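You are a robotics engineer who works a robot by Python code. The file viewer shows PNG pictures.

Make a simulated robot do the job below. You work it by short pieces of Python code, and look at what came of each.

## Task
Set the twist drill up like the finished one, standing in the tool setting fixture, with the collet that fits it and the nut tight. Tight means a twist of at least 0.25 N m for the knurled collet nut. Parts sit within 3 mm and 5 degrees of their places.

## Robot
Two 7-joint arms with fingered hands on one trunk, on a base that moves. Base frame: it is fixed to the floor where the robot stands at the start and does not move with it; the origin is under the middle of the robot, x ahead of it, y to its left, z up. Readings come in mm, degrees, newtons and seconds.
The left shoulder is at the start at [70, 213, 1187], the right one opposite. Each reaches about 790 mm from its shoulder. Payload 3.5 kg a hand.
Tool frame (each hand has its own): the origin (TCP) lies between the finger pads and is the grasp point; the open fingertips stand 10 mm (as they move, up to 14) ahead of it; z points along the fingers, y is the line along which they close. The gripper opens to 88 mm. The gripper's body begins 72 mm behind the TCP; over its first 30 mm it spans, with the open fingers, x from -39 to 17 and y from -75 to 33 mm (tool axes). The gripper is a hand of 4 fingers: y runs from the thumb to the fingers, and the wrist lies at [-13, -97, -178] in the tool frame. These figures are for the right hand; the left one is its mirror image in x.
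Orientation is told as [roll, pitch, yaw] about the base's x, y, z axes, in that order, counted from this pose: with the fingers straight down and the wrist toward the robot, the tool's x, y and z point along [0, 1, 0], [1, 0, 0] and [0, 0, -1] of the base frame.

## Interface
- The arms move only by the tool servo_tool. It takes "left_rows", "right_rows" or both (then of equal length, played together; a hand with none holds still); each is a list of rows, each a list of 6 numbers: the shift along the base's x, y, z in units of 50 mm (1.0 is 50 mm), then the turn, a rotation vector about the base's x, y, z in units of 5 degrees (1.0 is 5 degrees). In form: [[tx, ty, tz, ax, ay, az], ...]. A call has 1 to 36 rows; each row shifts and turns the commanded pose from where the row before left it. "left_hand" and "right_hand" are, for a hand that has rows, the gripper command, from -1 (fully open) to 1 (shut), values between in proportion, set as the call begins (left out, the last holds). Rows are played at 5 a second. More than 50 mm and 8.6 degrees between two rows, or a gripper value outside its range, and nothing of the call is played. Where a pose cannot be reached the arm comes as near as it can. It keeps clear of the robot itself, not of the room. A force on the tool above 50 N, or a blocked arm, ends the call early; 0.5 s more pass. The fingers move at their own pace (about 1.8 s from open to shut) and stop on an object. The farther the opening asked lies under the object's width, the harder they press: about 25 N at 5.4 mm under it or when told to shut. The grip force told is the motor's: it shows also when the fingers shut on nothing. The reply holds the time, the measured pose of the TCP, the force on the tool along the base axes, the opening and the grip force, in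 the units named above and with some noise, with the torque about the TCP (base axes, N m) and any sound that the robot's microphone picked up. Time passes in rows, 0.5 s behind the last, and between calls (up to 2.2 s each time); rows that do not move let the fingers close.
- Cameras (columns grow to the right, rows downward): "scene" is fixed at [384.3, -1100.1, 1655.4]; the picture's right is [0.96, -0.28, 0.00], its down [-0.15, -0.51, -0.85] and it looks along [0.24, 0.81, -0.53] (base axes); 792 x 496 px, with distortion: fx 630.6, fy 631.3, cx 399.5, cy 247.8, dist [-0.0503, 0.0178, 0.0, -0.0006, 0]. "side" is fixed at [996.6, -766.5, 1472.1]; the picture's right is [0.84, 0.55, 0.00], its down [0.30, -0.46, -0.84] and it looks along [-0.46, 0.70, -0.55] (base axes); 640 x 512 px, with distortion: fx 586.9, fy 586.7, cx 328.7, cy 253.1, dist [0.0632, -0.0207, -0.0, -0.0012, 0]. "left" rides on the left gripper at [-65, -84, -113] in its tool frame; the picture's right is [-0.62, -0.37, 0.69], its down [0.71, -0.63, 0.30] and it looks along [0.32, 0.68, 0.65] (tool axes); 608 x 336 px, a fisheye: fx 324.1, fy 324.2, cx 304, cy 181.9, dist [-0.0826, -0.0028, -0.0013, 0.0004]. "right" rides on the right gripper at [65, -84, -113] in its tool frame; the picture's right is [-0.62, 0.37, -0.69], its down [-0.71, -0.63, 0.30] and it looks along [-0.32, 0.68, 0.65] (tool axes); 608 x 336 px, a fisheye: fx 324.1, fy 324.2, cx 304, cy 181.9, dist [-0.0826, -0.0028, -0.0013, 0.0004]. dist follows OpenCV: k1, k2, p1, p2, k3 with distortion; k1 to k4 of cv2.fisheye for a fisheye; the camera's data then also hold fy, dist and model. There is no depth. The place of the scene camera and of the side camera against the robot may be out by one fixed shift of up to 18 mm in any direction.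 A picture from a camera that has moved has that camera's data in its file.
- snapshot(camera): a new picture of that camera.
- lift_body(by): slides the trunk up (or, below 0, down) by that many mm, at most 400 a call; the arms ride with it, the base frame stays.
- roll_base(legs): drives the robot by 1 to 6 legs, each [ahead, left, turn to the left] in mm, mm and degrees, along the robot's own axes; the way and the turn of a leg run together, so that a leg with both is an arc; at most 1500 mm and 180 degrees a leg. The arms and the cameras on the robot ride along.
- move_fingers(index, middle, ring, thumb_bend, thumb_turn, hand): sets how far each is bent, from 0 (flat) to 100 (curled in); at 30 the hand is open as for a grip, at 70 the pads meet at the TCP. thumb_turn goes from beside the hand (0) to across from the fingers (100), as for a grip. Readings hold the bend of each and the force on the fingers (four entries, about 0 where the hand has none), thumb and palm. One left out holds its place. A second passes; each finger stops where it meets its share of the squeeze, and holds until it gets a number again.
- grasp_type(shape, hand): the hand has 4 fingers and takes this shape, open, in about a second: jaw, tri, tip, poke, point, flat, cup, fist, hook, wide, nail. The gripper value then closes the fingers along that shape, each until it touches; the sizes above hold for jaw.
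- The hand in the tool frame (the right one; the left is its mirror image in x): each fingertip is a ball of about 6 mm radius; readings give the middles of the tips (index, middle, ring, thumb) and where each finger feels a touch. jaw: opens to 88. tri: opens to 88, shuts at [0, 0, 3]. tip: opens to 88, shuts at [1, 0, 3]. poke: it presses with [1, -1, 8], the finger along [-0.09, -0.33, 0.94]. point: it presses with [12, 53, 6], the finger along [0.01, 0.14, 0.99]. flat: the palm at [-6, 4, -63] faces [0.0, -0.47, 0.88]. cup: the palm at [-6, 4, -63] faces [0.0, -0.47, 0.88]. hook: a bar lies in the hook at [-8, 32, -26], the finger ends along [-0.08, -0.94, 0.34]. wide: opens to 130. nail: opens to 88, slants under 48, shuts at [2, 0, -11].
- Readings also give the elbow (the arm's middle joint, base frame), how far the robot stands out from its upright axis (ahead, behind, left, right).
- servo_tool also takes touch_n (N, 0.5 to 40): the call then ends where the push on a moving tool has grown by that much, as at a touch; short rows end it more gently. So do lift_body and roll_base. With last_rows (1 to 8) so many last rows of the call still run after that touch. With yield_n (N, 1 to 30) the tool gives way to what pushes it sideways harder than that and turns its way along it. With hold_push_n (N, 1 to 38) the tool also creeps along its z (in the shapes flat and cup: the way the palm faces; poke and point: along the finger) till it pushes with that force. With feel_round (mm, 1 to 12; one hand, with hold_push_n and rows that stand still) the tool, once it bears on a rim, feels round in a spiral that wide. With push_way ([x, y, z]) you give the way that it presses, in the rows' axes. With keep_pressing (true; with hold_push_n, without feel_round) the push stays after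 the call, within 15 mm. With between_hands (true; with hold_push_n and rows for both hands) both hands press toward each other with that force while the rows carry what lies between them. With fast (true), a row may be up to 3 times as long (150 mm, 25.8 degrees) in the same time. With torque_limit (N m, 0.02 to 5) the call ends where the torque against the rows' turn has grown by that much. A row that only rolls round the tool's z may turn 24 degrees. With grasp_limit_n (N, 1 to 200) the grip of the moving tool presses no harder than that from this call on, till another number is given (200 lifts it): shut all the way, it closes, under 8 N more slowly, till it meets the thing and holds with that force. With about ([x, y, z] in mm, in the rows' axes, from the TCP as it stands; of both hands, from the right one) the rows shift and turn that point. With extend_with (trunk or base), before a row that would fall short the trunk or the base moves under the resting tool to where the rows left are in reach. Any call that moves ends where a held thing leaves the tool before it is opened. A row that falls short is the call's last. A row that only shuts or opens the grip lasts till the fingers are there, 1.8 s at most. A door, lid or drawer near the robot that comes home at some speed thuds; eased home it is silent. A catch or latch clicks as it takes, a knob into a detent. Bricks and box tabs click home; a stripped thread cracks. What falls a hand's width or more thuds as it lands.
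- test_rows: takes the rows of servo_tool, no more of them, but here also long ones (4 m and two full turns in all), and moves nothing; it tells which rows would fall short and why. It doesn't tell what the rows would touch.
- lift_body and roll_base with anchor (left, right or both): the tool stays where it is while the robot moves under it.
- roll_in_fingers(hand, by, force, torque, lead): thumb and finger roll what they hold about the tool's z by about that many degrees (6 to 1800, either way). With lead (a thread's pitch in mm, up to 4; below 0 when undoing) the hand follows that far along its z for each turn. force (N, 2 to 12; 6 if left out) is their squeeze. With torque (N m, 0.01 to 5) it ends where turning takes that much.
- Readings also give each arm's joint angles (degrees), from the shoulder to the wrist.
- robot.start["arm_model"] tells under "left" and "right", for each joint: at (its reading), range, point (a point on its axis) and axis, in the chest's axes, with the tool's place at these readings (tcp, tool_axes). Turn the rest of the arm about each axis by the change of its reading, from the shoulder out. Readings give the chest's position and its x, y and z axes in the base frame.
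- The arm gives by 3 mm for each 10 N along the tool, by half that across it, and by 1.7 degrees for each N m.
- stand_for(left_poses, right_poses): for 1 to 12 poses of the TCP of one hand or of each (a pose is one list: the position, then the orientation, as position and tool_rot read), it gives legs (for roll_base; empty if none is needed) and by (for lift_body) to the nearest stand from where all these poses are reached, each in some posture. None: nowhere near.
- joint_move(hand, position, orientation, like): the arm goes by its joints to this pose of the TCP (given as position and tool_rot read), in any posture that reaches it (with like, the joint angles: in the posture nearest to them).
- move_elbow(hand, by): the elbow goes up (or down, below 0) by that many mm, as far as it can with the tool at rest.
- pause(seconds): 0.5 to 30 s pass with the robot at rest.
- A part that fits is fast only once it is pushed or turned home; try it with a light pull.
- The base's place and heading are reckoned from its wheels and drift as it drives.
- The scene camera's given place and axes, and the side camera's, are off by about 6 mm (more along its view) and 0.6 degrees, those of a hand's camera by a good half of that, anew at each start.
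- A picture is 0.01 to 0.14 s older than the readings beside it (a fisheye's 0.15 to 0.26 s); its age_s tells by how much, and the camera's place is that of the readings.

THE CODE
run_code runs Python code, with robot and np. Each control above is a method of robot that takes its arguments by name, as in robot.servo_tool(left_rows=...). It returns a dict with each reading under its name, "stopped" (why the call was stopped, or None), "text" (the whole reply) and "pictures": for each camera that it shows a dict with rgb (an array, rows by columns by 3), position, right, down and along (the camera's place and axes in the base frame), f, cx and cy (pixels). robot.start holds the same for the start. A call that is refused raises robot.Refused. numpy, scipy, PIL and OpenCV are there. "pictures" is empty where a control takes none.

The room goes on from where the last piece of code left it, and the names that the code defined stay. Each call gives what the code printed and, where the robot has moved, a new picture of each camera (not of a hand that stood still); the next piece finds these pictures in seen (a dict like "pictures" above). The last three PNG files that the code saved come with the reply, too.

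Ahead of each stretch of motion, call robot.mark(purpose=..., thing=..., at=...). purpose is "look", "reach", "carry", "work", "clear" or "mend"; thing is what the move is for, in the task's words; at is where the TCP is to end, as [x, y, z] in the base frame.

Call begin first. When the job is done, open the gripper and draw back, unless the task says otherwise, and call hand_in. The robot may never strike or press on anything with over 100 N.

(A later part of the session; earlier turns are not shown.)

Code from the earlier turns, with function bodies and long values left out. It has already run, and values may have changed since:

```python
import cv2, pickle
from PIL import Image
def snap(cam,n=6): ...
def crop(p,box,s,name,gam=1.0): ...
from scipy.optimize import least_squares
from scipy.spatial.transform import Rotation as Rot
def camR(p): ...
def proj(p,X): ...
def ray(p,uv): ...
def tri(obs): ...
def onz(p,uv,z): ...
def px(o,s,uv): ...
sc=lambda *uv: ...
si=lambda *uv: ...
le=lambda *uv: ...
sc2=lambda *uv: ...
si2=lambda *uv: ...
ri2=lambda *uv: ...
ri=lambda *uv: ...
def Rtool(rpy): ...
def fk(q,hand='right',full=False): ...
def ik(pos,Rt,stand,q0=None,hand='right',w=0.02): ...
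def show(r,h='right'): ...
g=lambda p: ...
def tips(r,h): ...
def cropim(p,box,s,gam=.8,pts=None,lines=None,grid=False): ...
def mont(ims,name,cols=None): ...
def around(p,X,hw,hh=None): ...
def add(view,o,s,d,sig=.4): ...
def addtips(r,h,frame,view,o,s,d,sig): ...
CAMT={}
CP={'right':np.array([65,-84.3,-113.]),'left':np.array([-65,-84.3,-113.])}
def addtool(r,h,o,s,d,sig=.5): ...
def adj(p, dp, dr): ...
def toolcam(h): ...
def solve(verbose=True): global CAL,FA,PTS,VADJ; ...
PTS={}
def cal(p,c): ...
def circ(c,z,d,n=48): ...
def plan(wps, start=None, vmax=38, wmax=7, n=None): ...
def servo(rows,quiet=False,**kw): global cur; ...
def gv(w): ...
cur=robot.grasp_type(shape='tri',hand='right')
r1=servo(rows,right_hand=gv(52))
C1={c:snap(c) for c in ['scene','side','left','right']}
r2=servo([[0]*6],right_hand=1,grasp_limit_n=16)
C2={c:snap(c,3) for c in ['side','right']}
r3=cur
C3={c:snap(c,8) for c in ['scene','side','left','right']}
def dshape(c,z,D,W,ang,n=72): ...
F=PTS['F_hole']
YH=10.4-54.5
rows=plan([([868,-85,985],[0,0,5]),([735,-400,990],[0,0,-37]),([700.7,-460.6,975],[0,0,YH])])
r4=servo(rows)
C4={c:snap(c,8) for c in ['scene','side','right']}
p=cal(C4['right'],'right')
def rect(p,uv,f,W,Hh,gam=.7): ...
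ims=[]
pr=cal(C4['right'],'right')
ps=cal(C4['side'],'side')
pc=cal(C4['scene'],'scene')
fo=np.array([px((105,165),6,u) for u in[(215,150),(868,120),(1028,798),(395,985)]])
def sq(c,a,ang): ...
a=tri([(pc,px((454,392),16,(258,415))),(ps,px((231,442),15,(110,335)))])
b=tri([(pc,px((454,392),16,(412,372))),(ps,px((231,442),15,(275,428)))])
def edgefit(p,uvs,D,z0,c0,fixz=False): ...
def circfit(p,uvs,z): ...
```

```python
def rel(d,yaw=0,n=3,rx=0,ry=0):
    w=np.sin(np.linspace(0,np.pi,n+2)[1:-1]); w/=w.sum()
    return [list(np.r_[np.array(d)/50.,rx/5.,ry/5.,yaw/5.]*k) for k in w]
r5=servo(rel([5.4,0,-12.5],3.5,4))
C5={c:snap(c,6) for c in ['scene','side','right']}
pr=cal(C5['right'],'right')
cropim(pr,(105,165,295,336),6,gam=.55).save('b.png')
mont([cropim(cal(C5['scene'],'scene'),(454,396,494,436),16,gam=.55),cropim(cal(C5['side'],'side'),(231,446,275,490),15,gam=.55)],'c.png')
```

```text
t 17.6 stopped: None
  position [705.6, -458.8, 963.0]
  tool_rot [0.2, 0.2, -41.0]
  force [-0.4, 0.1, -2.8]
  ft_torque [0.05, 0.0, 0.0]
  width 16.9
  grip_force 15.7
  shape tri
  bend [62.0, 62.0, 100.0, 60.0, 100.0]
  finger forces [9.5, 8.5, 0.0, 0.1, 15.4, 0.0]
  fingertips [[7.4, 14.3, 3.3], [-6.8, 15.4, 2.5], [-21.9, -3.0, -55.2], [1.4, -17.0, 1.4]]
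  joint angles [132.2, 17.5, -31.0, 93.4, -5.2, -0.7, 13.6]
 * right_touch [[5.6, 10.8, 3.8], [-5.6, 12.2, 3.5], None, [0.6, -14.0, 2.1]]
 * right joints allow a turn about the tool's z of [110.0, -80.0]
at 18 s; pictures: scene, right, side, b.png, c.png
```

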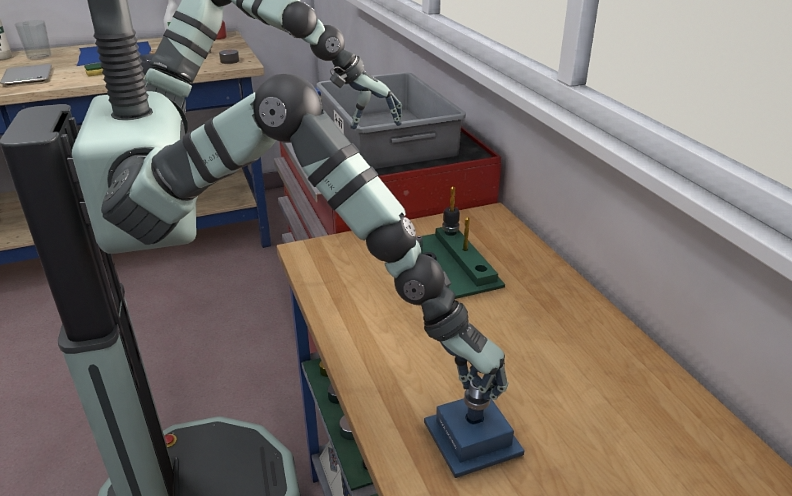

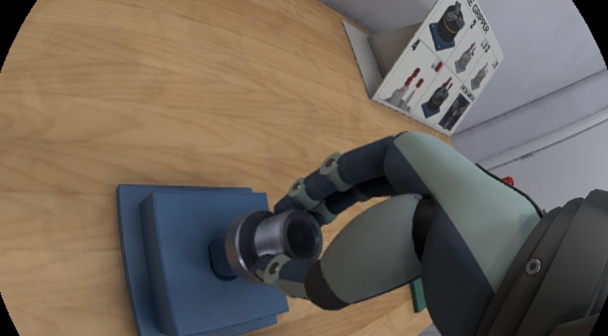

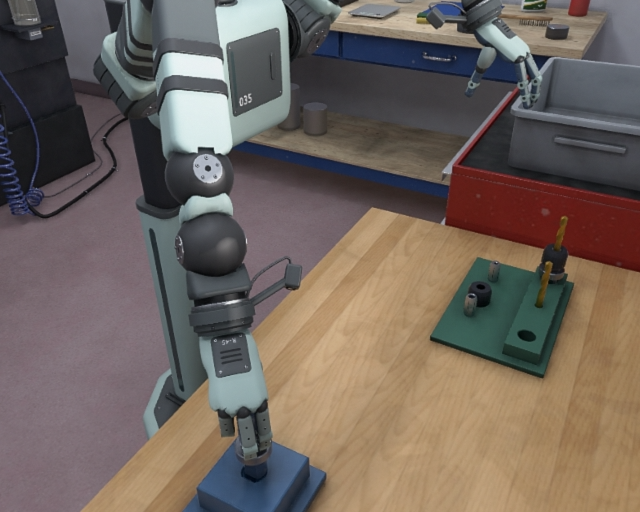

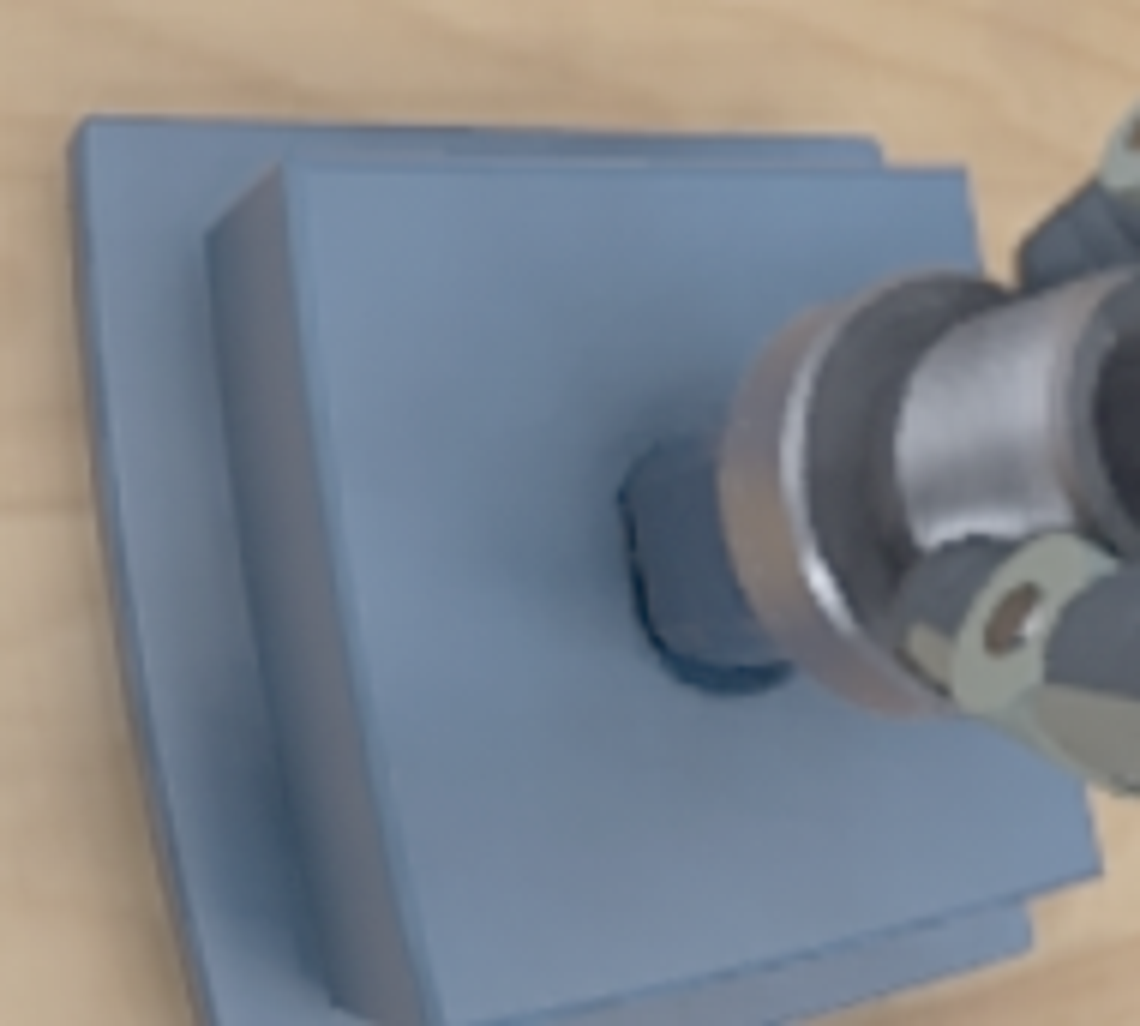

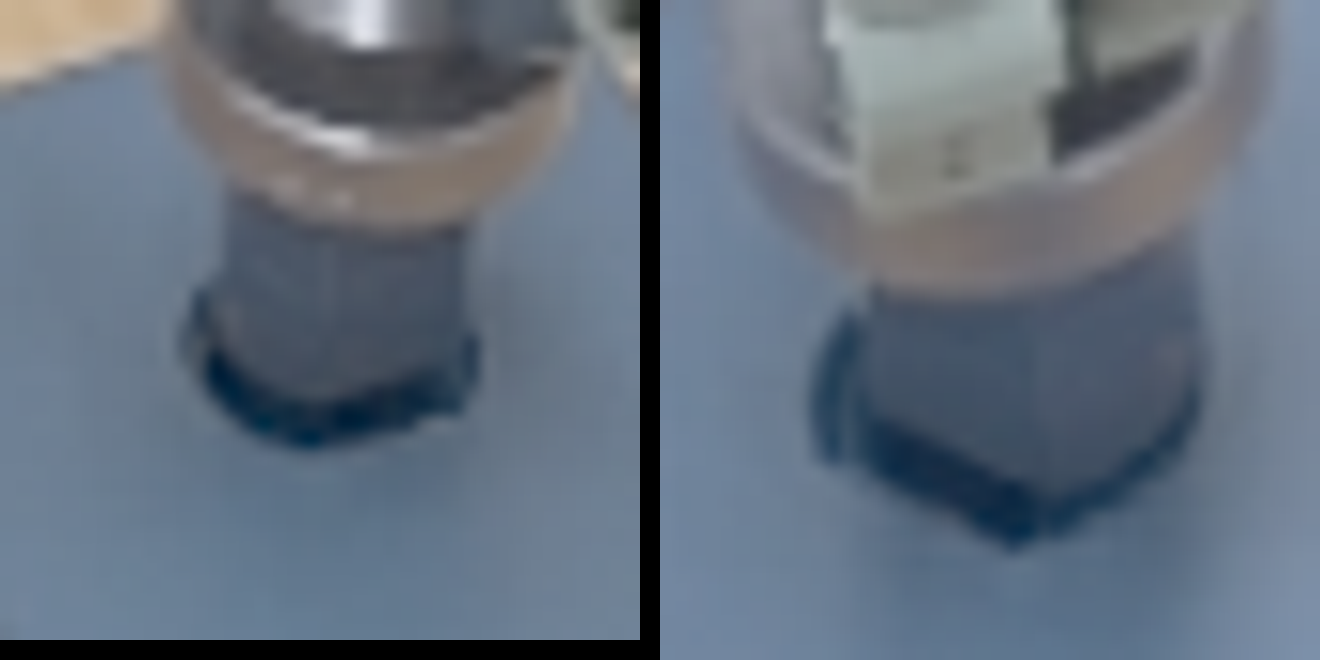

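```python
robot.mark(purpose='carry',thing='tool holder',at=[704,-459,925])
rows=[[-1.2/50,0,-2/50,0,0,0],[0,0,-2/50,0,0,0],[0,0,-2/50,0,0,0],[0,0,-3/50,0,0,0]]+[[0,0,-4/50,0,0,0]]*7+[[0,0,-2/50,0,0,0]]*4
r6=servo(rows,touch_n=7)
C6={c:snap(c,4) for c in ['scene','side','right']}
cropim(cal(C6['right'],'right'),(145,165,345,336),6,gam=.55).save('b.png')
mont([cropim(cal(C6['scene'],'scene'),(444,380,504,440),10,gam=.55),cropim(cal(C6['side'],'side'),(221,430,285,494),10,gam=.55)],'c.png')
```

```text
t 20.9 stopped: stopped in row 14 (right hand): the force on the tool changed by as much as was asked; the commanded pose now lies on the row's line, as far along as the tool got
  position [703.9, -459.3, 926.9]
  tool_rot [0.1, 0.2, -41.0]
  force [1.2, -1.2, -0.3]
  ft_torque [-0.04, -0.02, 0.0]
  width 16.2
  grip_force 16.3
  shape tri
  bend [62.0, 63.0, 100.0, 60.0, 100.0]
  finger forces [9.8, 8.9, 0.1, 0.0, 14.9, 0.1]
  fingertips [[7.4, 14.3, 3.3], [-7.3, 14.3, 2.1], [-21.9, -3.0, -55.2], [1.8, -18.1, 3.2]]
  joint angles [127.0, 19.2, -29.1, 92.1, -4.8, 3.1, 14.2]
 * right_touch [[6.3, 10.7, 4.4], [-5.1, 11.2, 5.2], None, [2.3, -14.1, 3.2]]
 * right joints allow a turn about the tool's z of [100.0, -80.0]
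 * stopped in row 14 (right hand) the force on the tool changed by as much as was asked; the commanded pose now lies on the row's line, as far along as the tool got
at 21 s; pictures: scene, right, side, b.png, c.png
```

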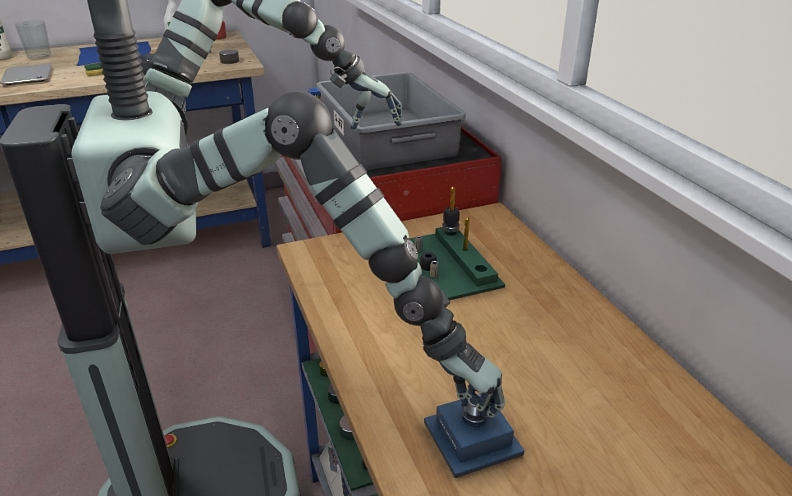

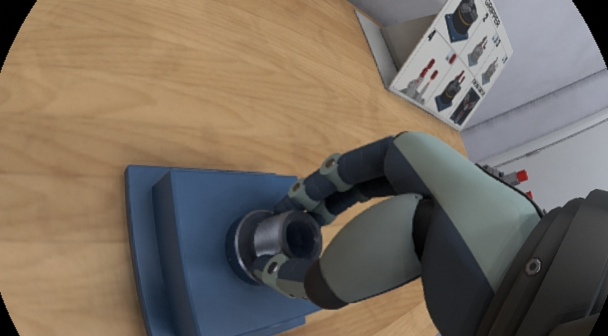

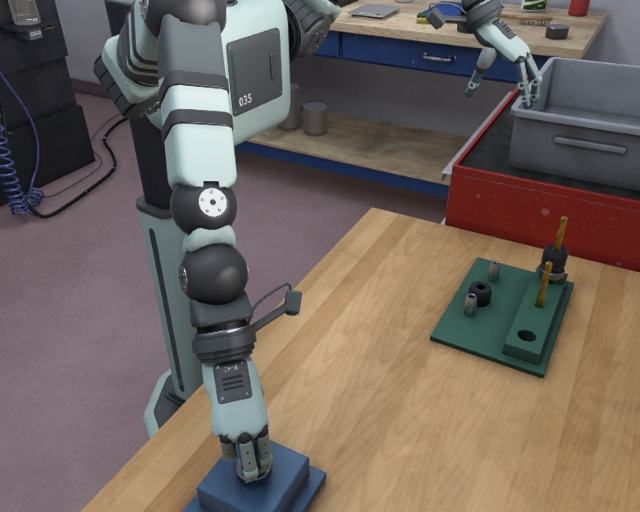

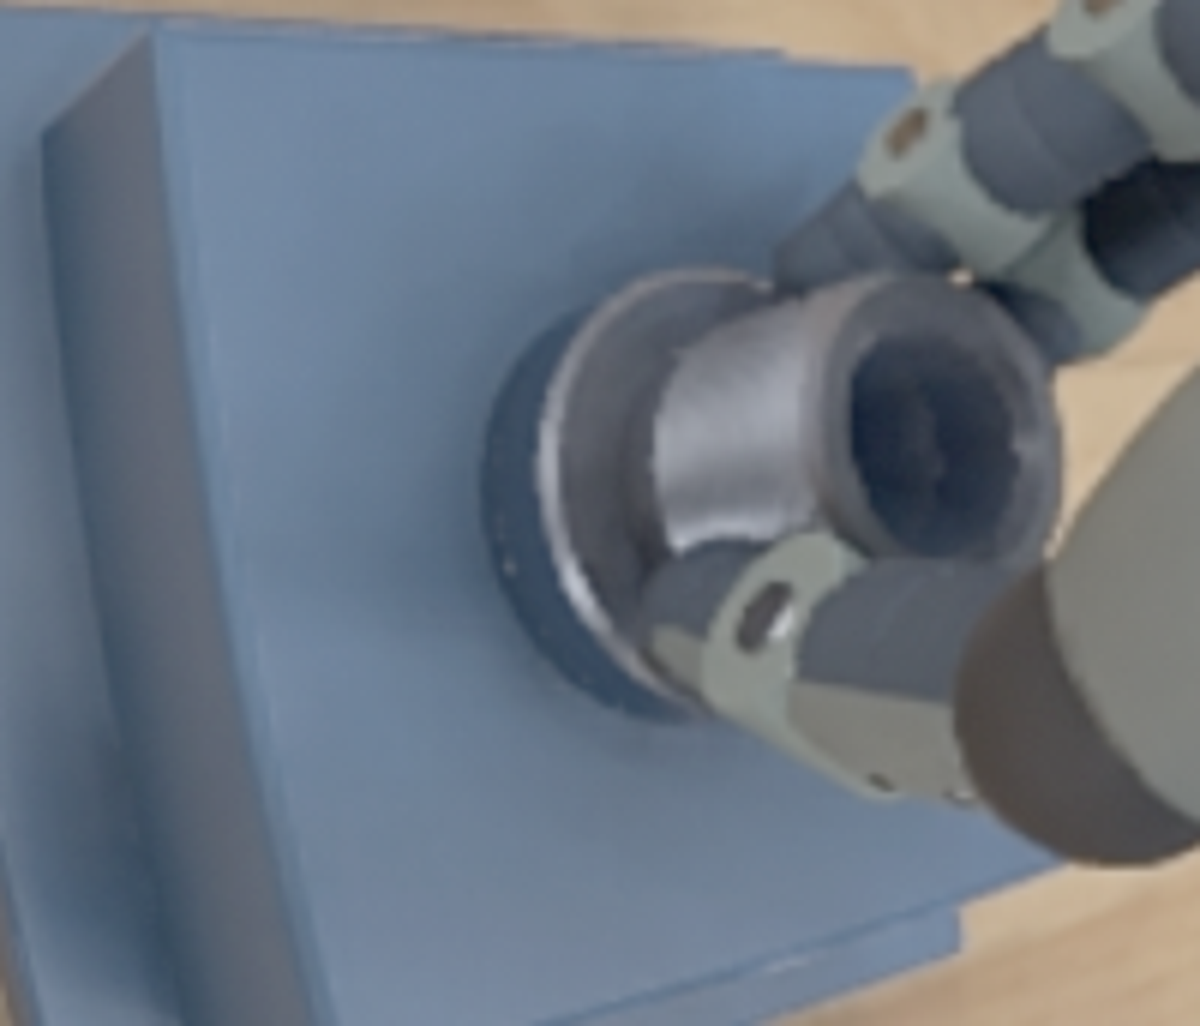

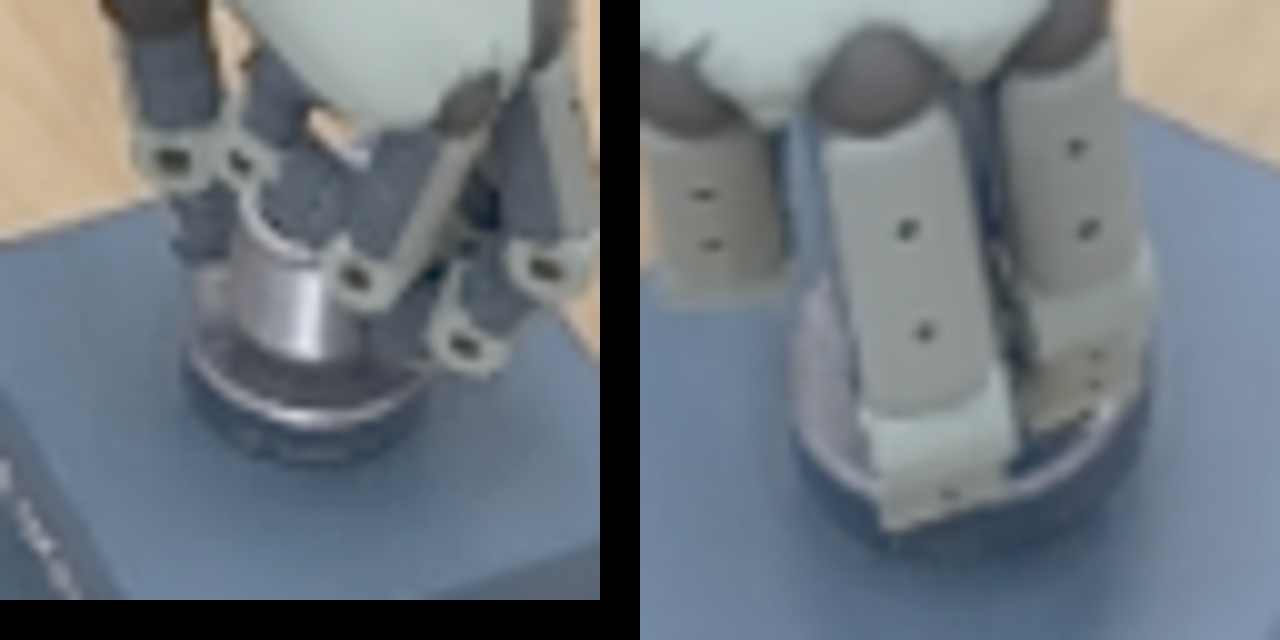

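```python
CA=PTS['cA_top']; print(CA,PTS['nut_top'])
p0=np.array(cur['right_position'])
rows=plan([(p0+[0,0,32],[0,0,-41]),([715,-400,985],[0,0,-35]),([778,-70,960],[0,0,0]),([CA[0],CA[1],922],[0,0,3])])
print(len(rows),robot.test_rows(right_rows=rows)['text'])
robot.mark(purpose='clear',thing='tool holder',at=list(p0))
servo([[0]*6],right_hand=gv(44),quiet=True); print(cur['right_width'],cur['right_position'],cur['right_force'])
robot.mark(purpose='reach',thing='collet',at=[783,-20,892])
r7=servo(rows)
C7={c:snap(c,6) for c in ['scene','side','right','left']}
p=cal(C7['right'],'right'); c=CA
cropim(p,(170,160,370,336),6,gam=.55,lines=[circ(c,c[2],15),circ(c,c[2],10),circ(c,858,15)],pts=tips(r7,'right')).save('b.png')
mont([cropim(cal(C7['scene'],'scene'),(444,380,504,440),10,gam=.55),cropim(cal(C7['side'],'side'),(221,430,285,494),10,gam=.55)],'c.png')
```

```text
[783.09 -20.48 896.8 ] [783.12  21.18 888.86]
19 every row is in reach
right fingertips at the last pose, as now bent (base frame): [[796.0, -12.0, 917.0], [797.0, -27.0, 918.0], [781.0, -42.0, 976.0], [764.0, -20.0, 918.0]]
43.8 [703.4, -458.9, 926.0] [-0.3, 0.5, 0.4]
t 27.3 stopped: None
  position [782.0, -21.8, 921.8]
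  tool_rot [-0.3, 0.0, 3.2]
  force [0.3, -0.1, 0.5]
  ft_torque [-0.01, 0.04, 0.03]
  width 44.4
  grip_force 0.1
  shape tri
  bend [50.0, 50.0, 95.0, 51.0, 100.0]
  finger forces [0.1, 0.0, 0.0, 0.1, 0.1, 0.0]
  fingertips [[6.6, 27.9, 2.4], [-7.4, 28.7, 3.3], [-20.9, -5.8, -46.6], [0.5, -28.3, 3.5]]
  joint angles [124.6, -11.9, 12.0, 90.2, 10.8, 3.0, 9.2]
 * right joints allow a turn about the tool's z of [30.0, -100.0]
at 27 s; pictures: scene, right, side, b.png, c.png
```

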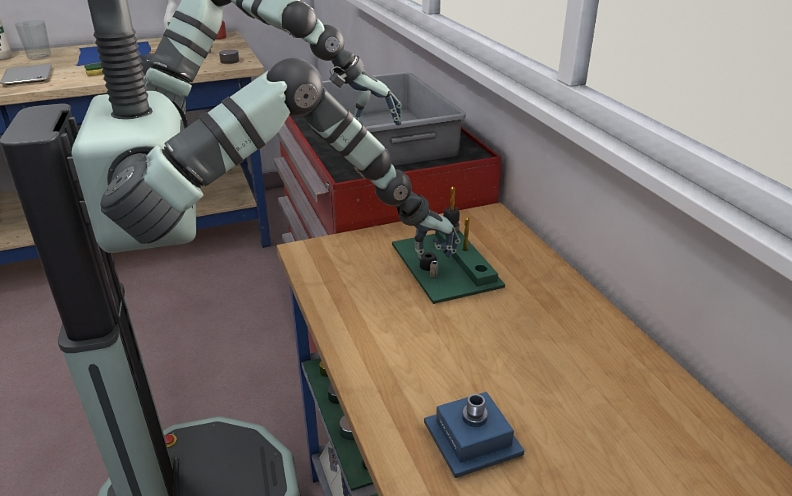

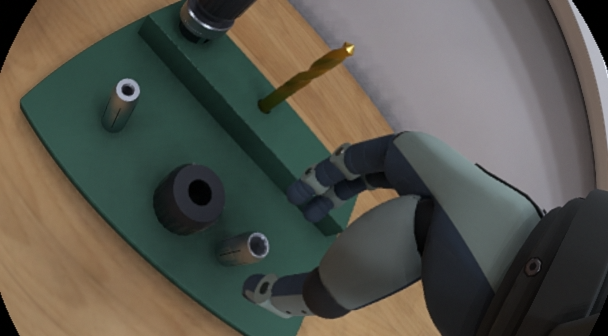

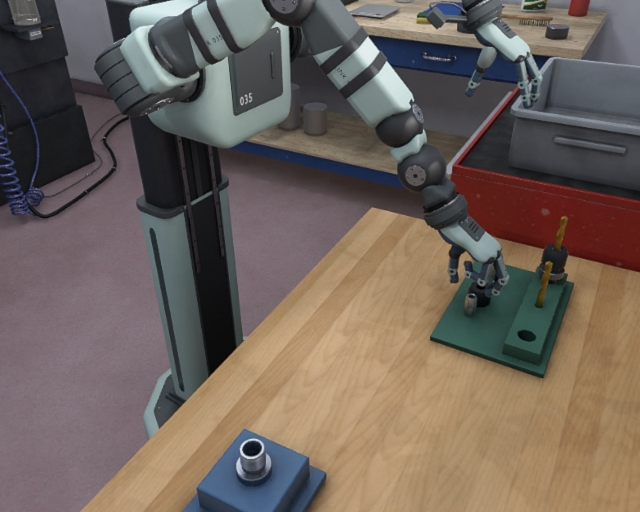

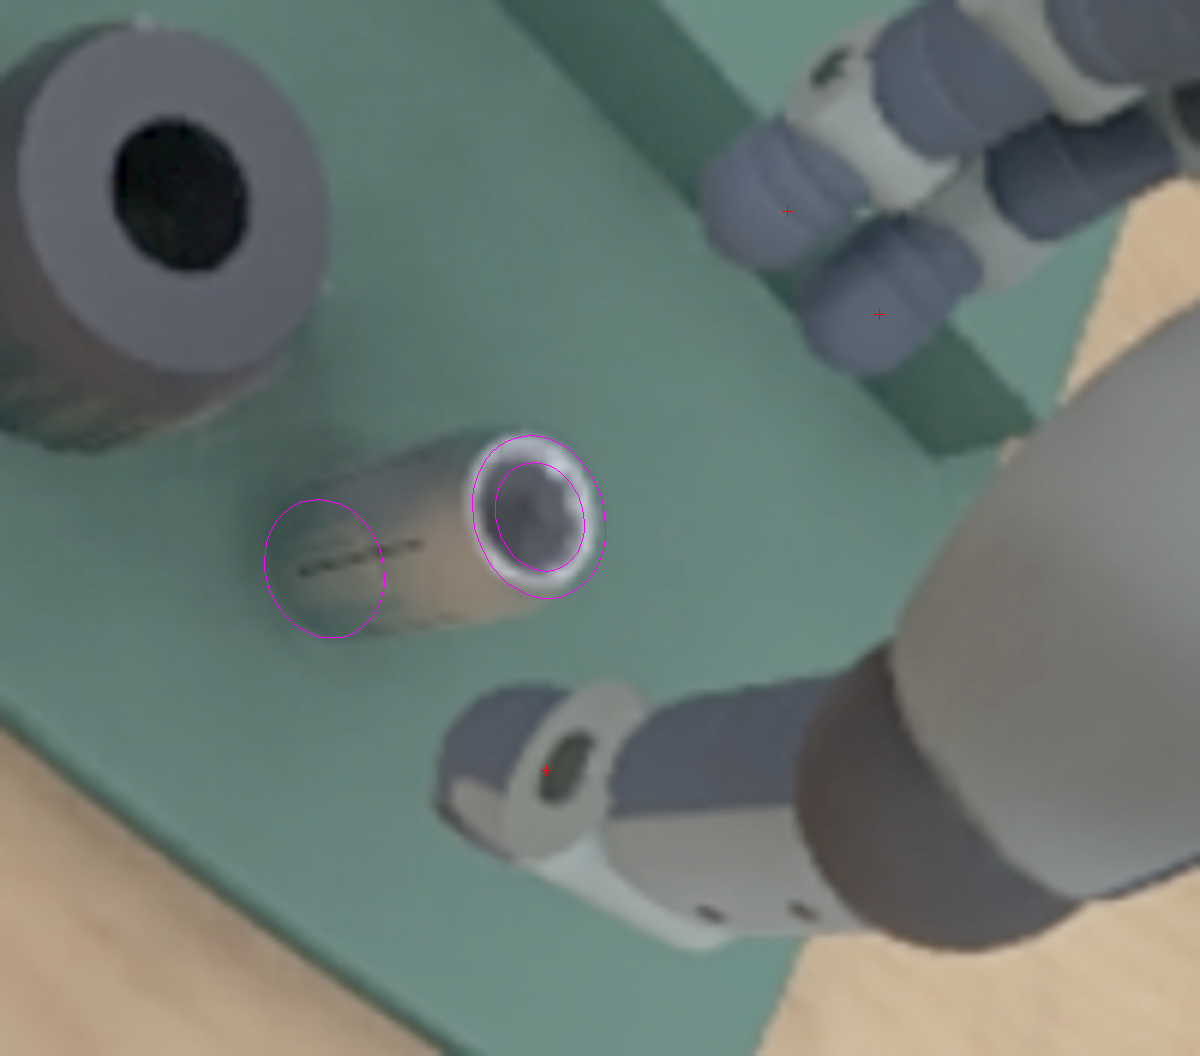

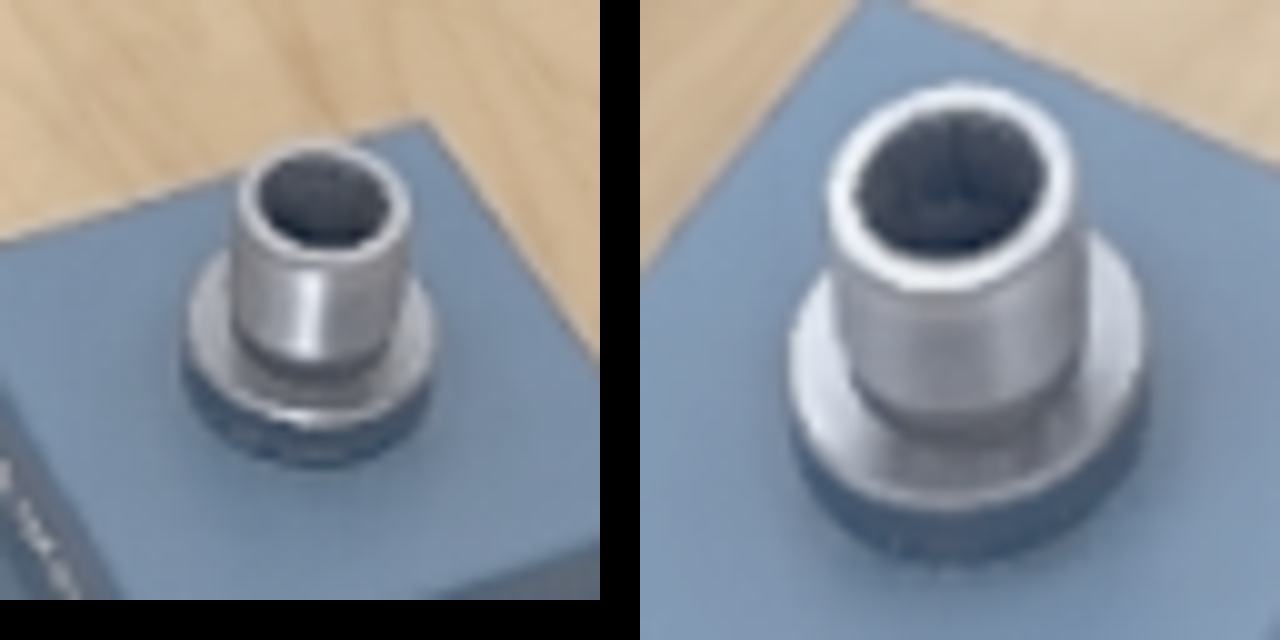

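```python
p=cal(C7['right'],'right')
d=PTS['drill_base']; dt=PTS['drill_tip']; cb=PTS['cB_top']
def sil(p,a,b,D):
    a=np.array(a);b=np.array(b); n=np.cross(b-a,a-p['position']); n/=np.linalg.norm(n); t=np.linspace(0,1,12)[:,None]
    return [a+(b-a)*t+n*D/2,a+(b-a)*t-n*D/2]
cropim(p,(245,30,365,125),9,gam=.55,lines=sil(p,d,dt,10)+[circ(d,d[2],12)],pts=[dt,d]).save('a.png')
cropim(p,(90,65,160,140),12,gam=.55,lines=[circ(cb,cb[2],6),circ(cb,cb[2],15)]).save('b.png')
cropim(p,(0,0,260,130),5,gam=.55,pts=[PTS[k] for k in('T1','B1','T4')]).save('c.png')
```

```text
at 27 s; pictures: a.png, b.png, c.png
```

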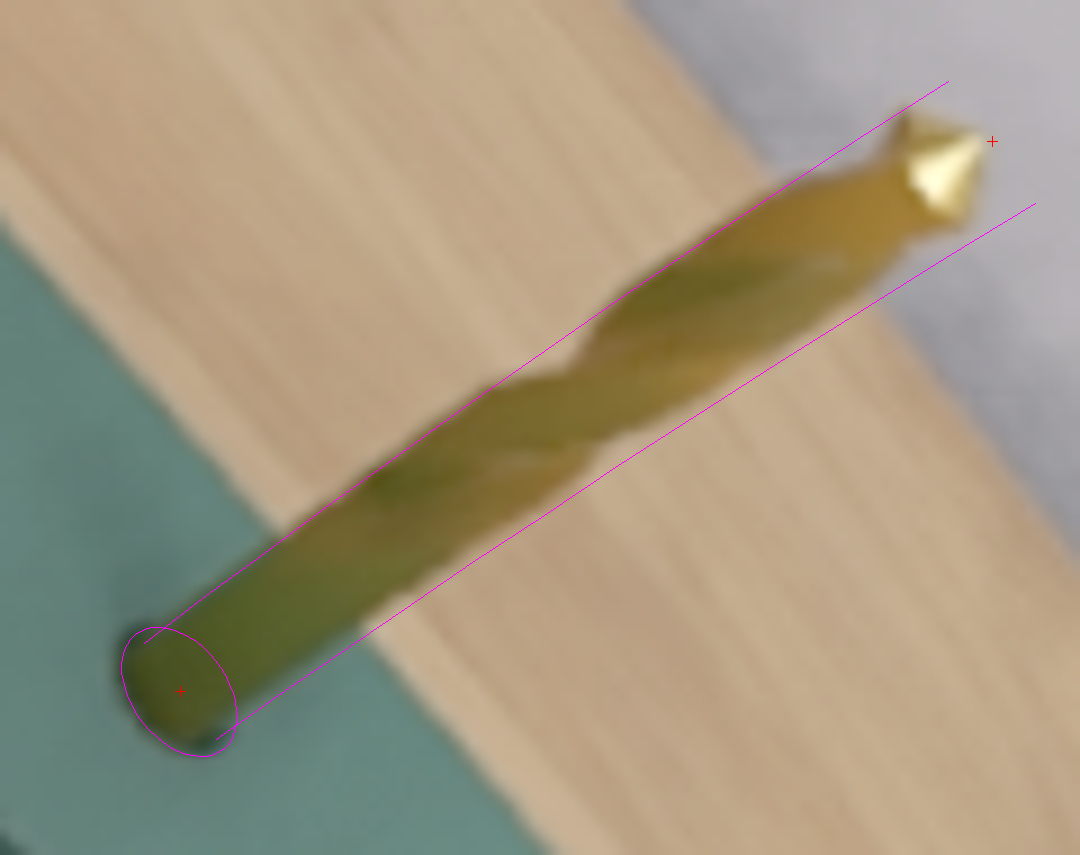

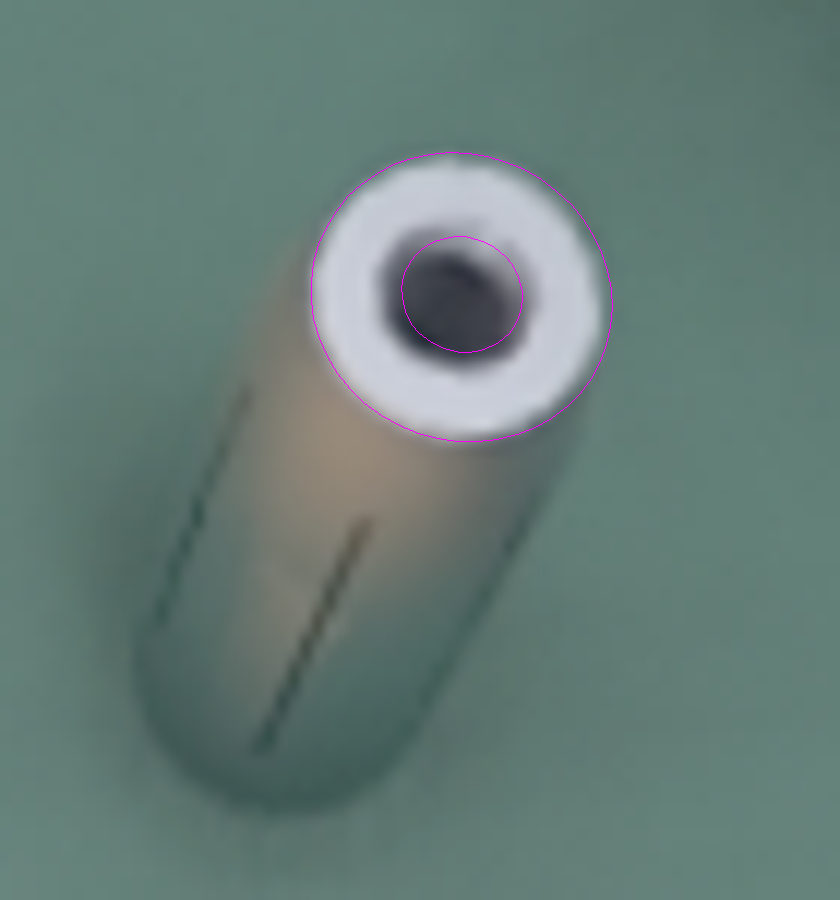

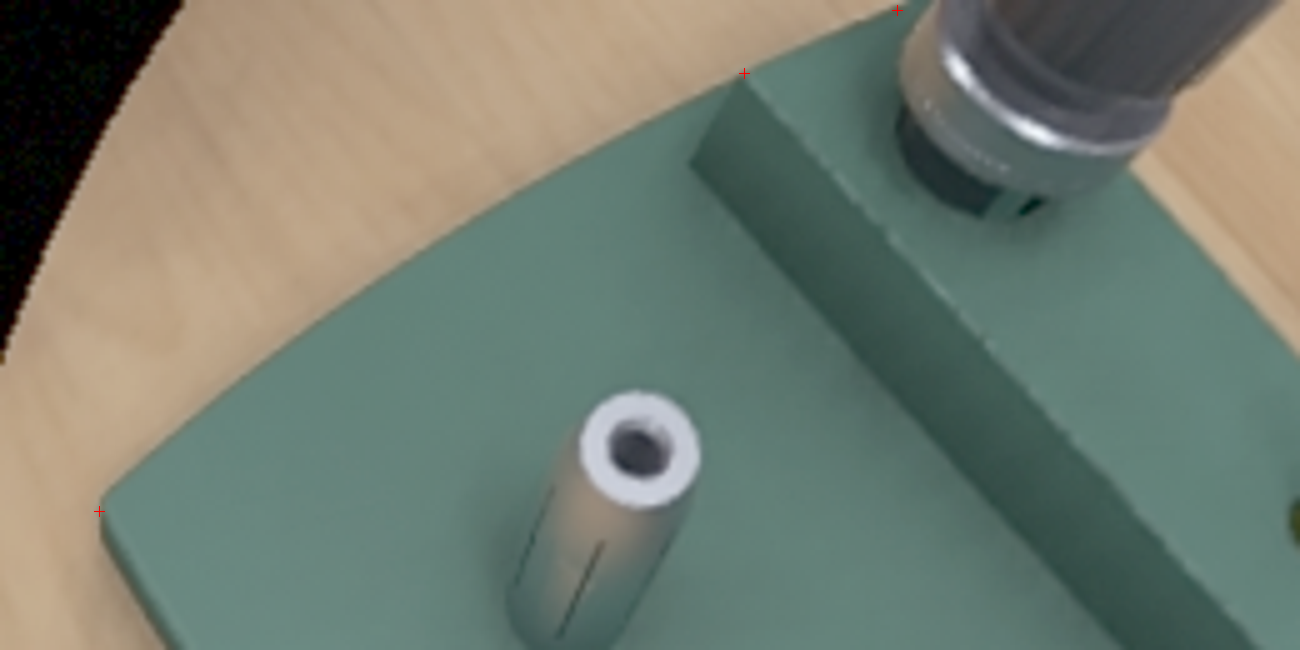

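```python
c=onz(p,px((170,160),6,(532,511)),896.8); n7=onz(p,px((170,160),6,(181,194)),888.8); print(c,n7)
tg=np.r_[(c[:2]+CA[:2])/2,892]-Rtool([0,0,3])@[0,.7,0]; print(tg)
r8=servo(plan([(tg,[0,0,3])],vmax=10))
C8={c:snap(c,4) for c in ['right','side']}
p=cal(C8['right'],'right')
cropim(p,(190,170,370,320),6,gam=.55,lines=[circ(CA,CA[2],15),circ(CA,CA[2],10),circ(CA,858,15)],pts=tips(r8,'right')).save('b.png')
```

```text
[782.84 -19.47 896.8 ] [782.76  21.98 888.8 ]
[782.26 -20.01 892.  ]
t 28.7 stopped: None
  position [783.2, -19.8, 891.8]
  tool_rot [0.3, -0.1, 3.2]
  force [0.3, -0.4, -0.4]
  ft_torque [0.0, 0.0, 0.01]
  width 44.4
  grip_force 0.1
  shape tri
  bend [50.0, 50.0, 95.0, 51.0, 100.0]
  finger forces [0.0, 0.0, 0.1, 0.1, 0.0, 0.0]
  fingertips [[6.6, 27.9, 2.4], [-7.4, 28.7, 3.3], [-20.9, -5.8, -46.6], [0.5, -28.3, 3.5]]
  joint angles [119.8, -12.2, 11.3, 87.8, 10.7, 5.6, 9.4]
 * right joints allow a turn about the tool's z of [40.0, -100.0]
at 29 s; pictures: scene, right, side, b.png
```

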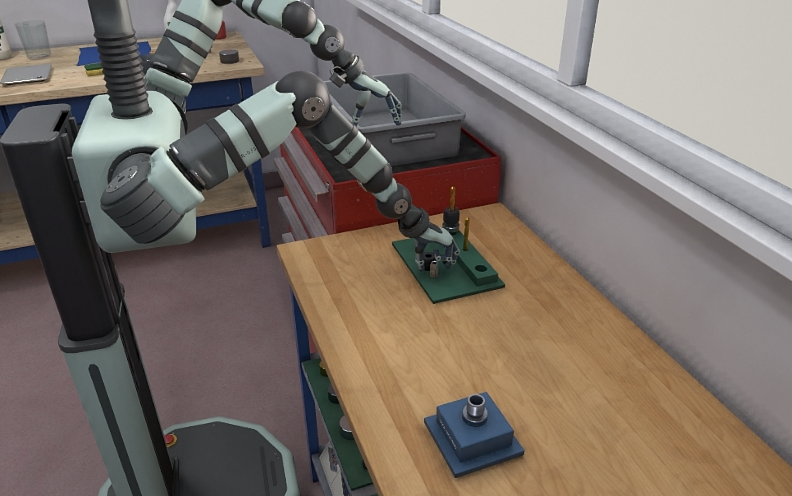

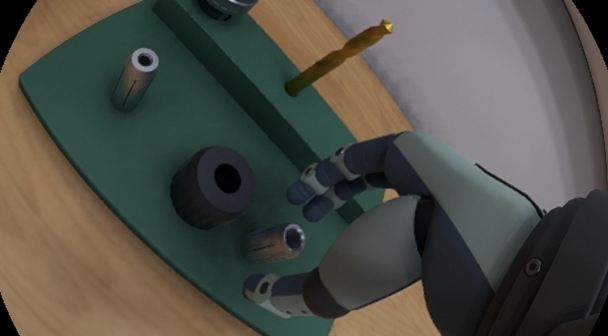

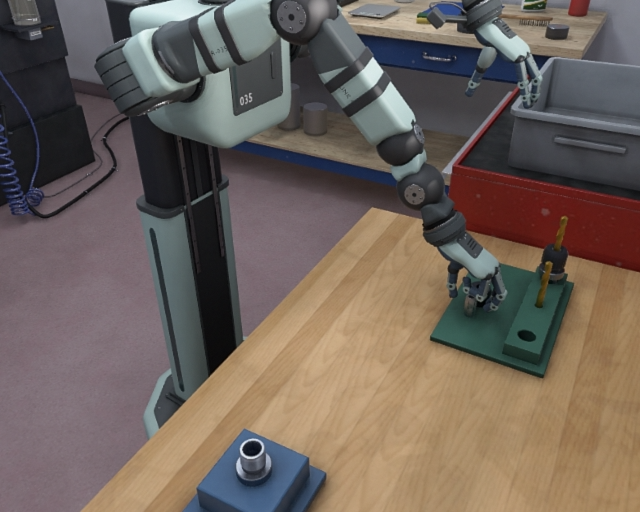

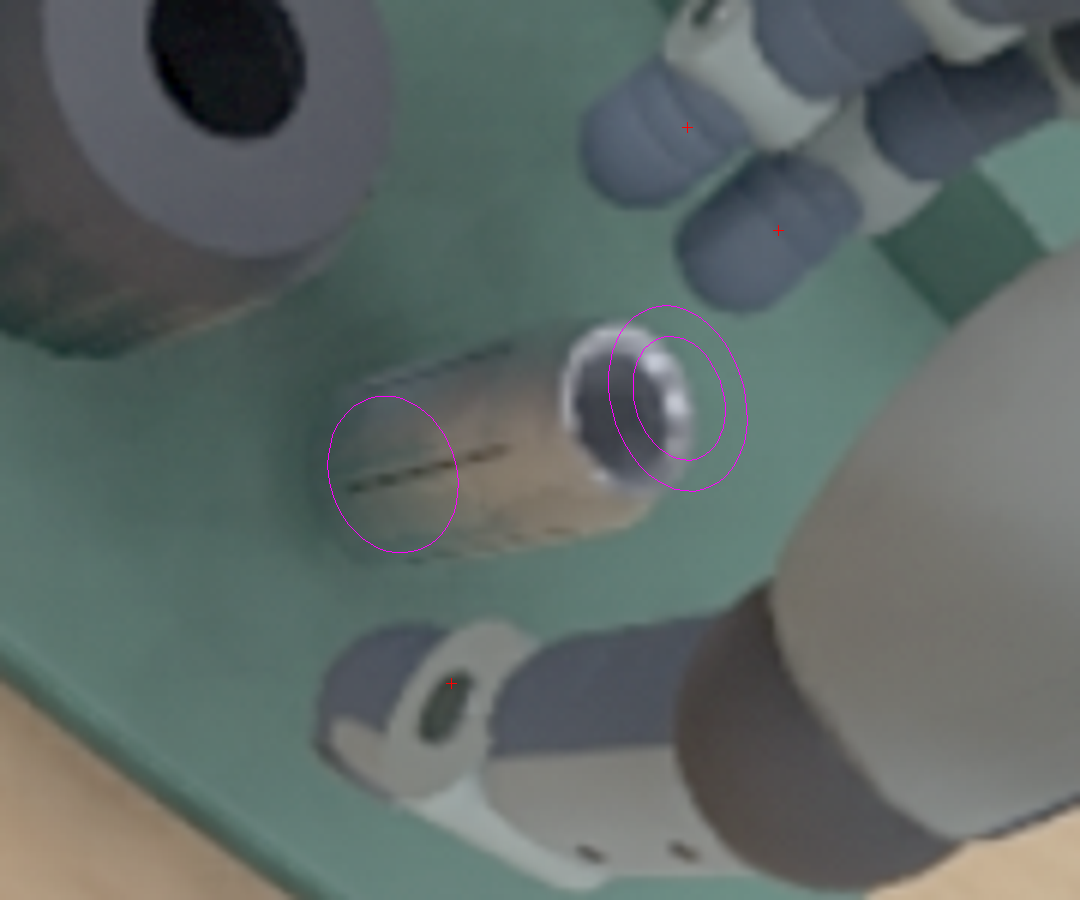

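```python
def camfrom(r,pic):
    Rt=Rtool(r['right_tool_rot']); q=dict(pic); q['position']=np.array(r['right_position'])+Rt@CP['right']
    q['right'],q['down'],q['along']=CAMT['right']@Rt.T; return q
for r,C in [(r1,C1),(r2,C2),(r3,C3),(r4,C4),(r5,C5),(r6,C6),(r7,C7),(r8,C8)]:
    q=camfrom(r,C['right']); o=r['pictures'].get('right')
    print(C['right']['position']-q['position'],np.degrees(Rot.from_matrix(camR(C['right']).T@camR(q)).as_rotvec()), None if o is None else o['position']-q['position'],C['right']['age_s'])
x=robot.snapshot(camera='right'); print(x['text'],x['taken'],x['pictures']['right']['position'],C8['right']['position'],seen['right']['position'])
```

```text
[0.11 0.13 1.29] [-0.14  0.33 -0.03] None 0.196
[-0.69 -0.07  1.29] [-0.12  0.34 -0.06] None 0.203
[-1.74  1.31 -0.19] [0.   0.12 0.02] None 0.202
[ 0.05 -0.12  0.21] [ 0.03  0.17 -0.26] None 0.18
[ 0.04 -0.   -1.32] [-0.06  0.26  0.02] None 0.182
[ 0.31 -0.65  1.19] [-0.01  0.14  0.01] None 0.174
[-0.07  0.72 -0.46] [-0.    0.2   0.07] None 0.175
[-2.24  0.51 -2.19] [-0.02  0.2  -0.02] None 0.2
taken  [ 693.    40.3 1002.8] [ 693.    40.3 1002.8] [ 693.    40.3 1002.8]
at 29 s; pictures: none, as the robot has not moved
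```

```python
# track features between C7 and C8 by rectifying patches
def feat(p,pts_uv): return np.array(pts_uv)
ims=[cropim(C8['right'],(0,0,260,130),5,gam=.55),cropim(C8['right'],(160,130,420,260),5,gam=.55)]
mont(ims,'a.png',1)
cropim(C8['right'],(270,5,410,110),8,gam=.55).save('b.png')
```

```text
at 29 s; pictures: a.png, b.png
```

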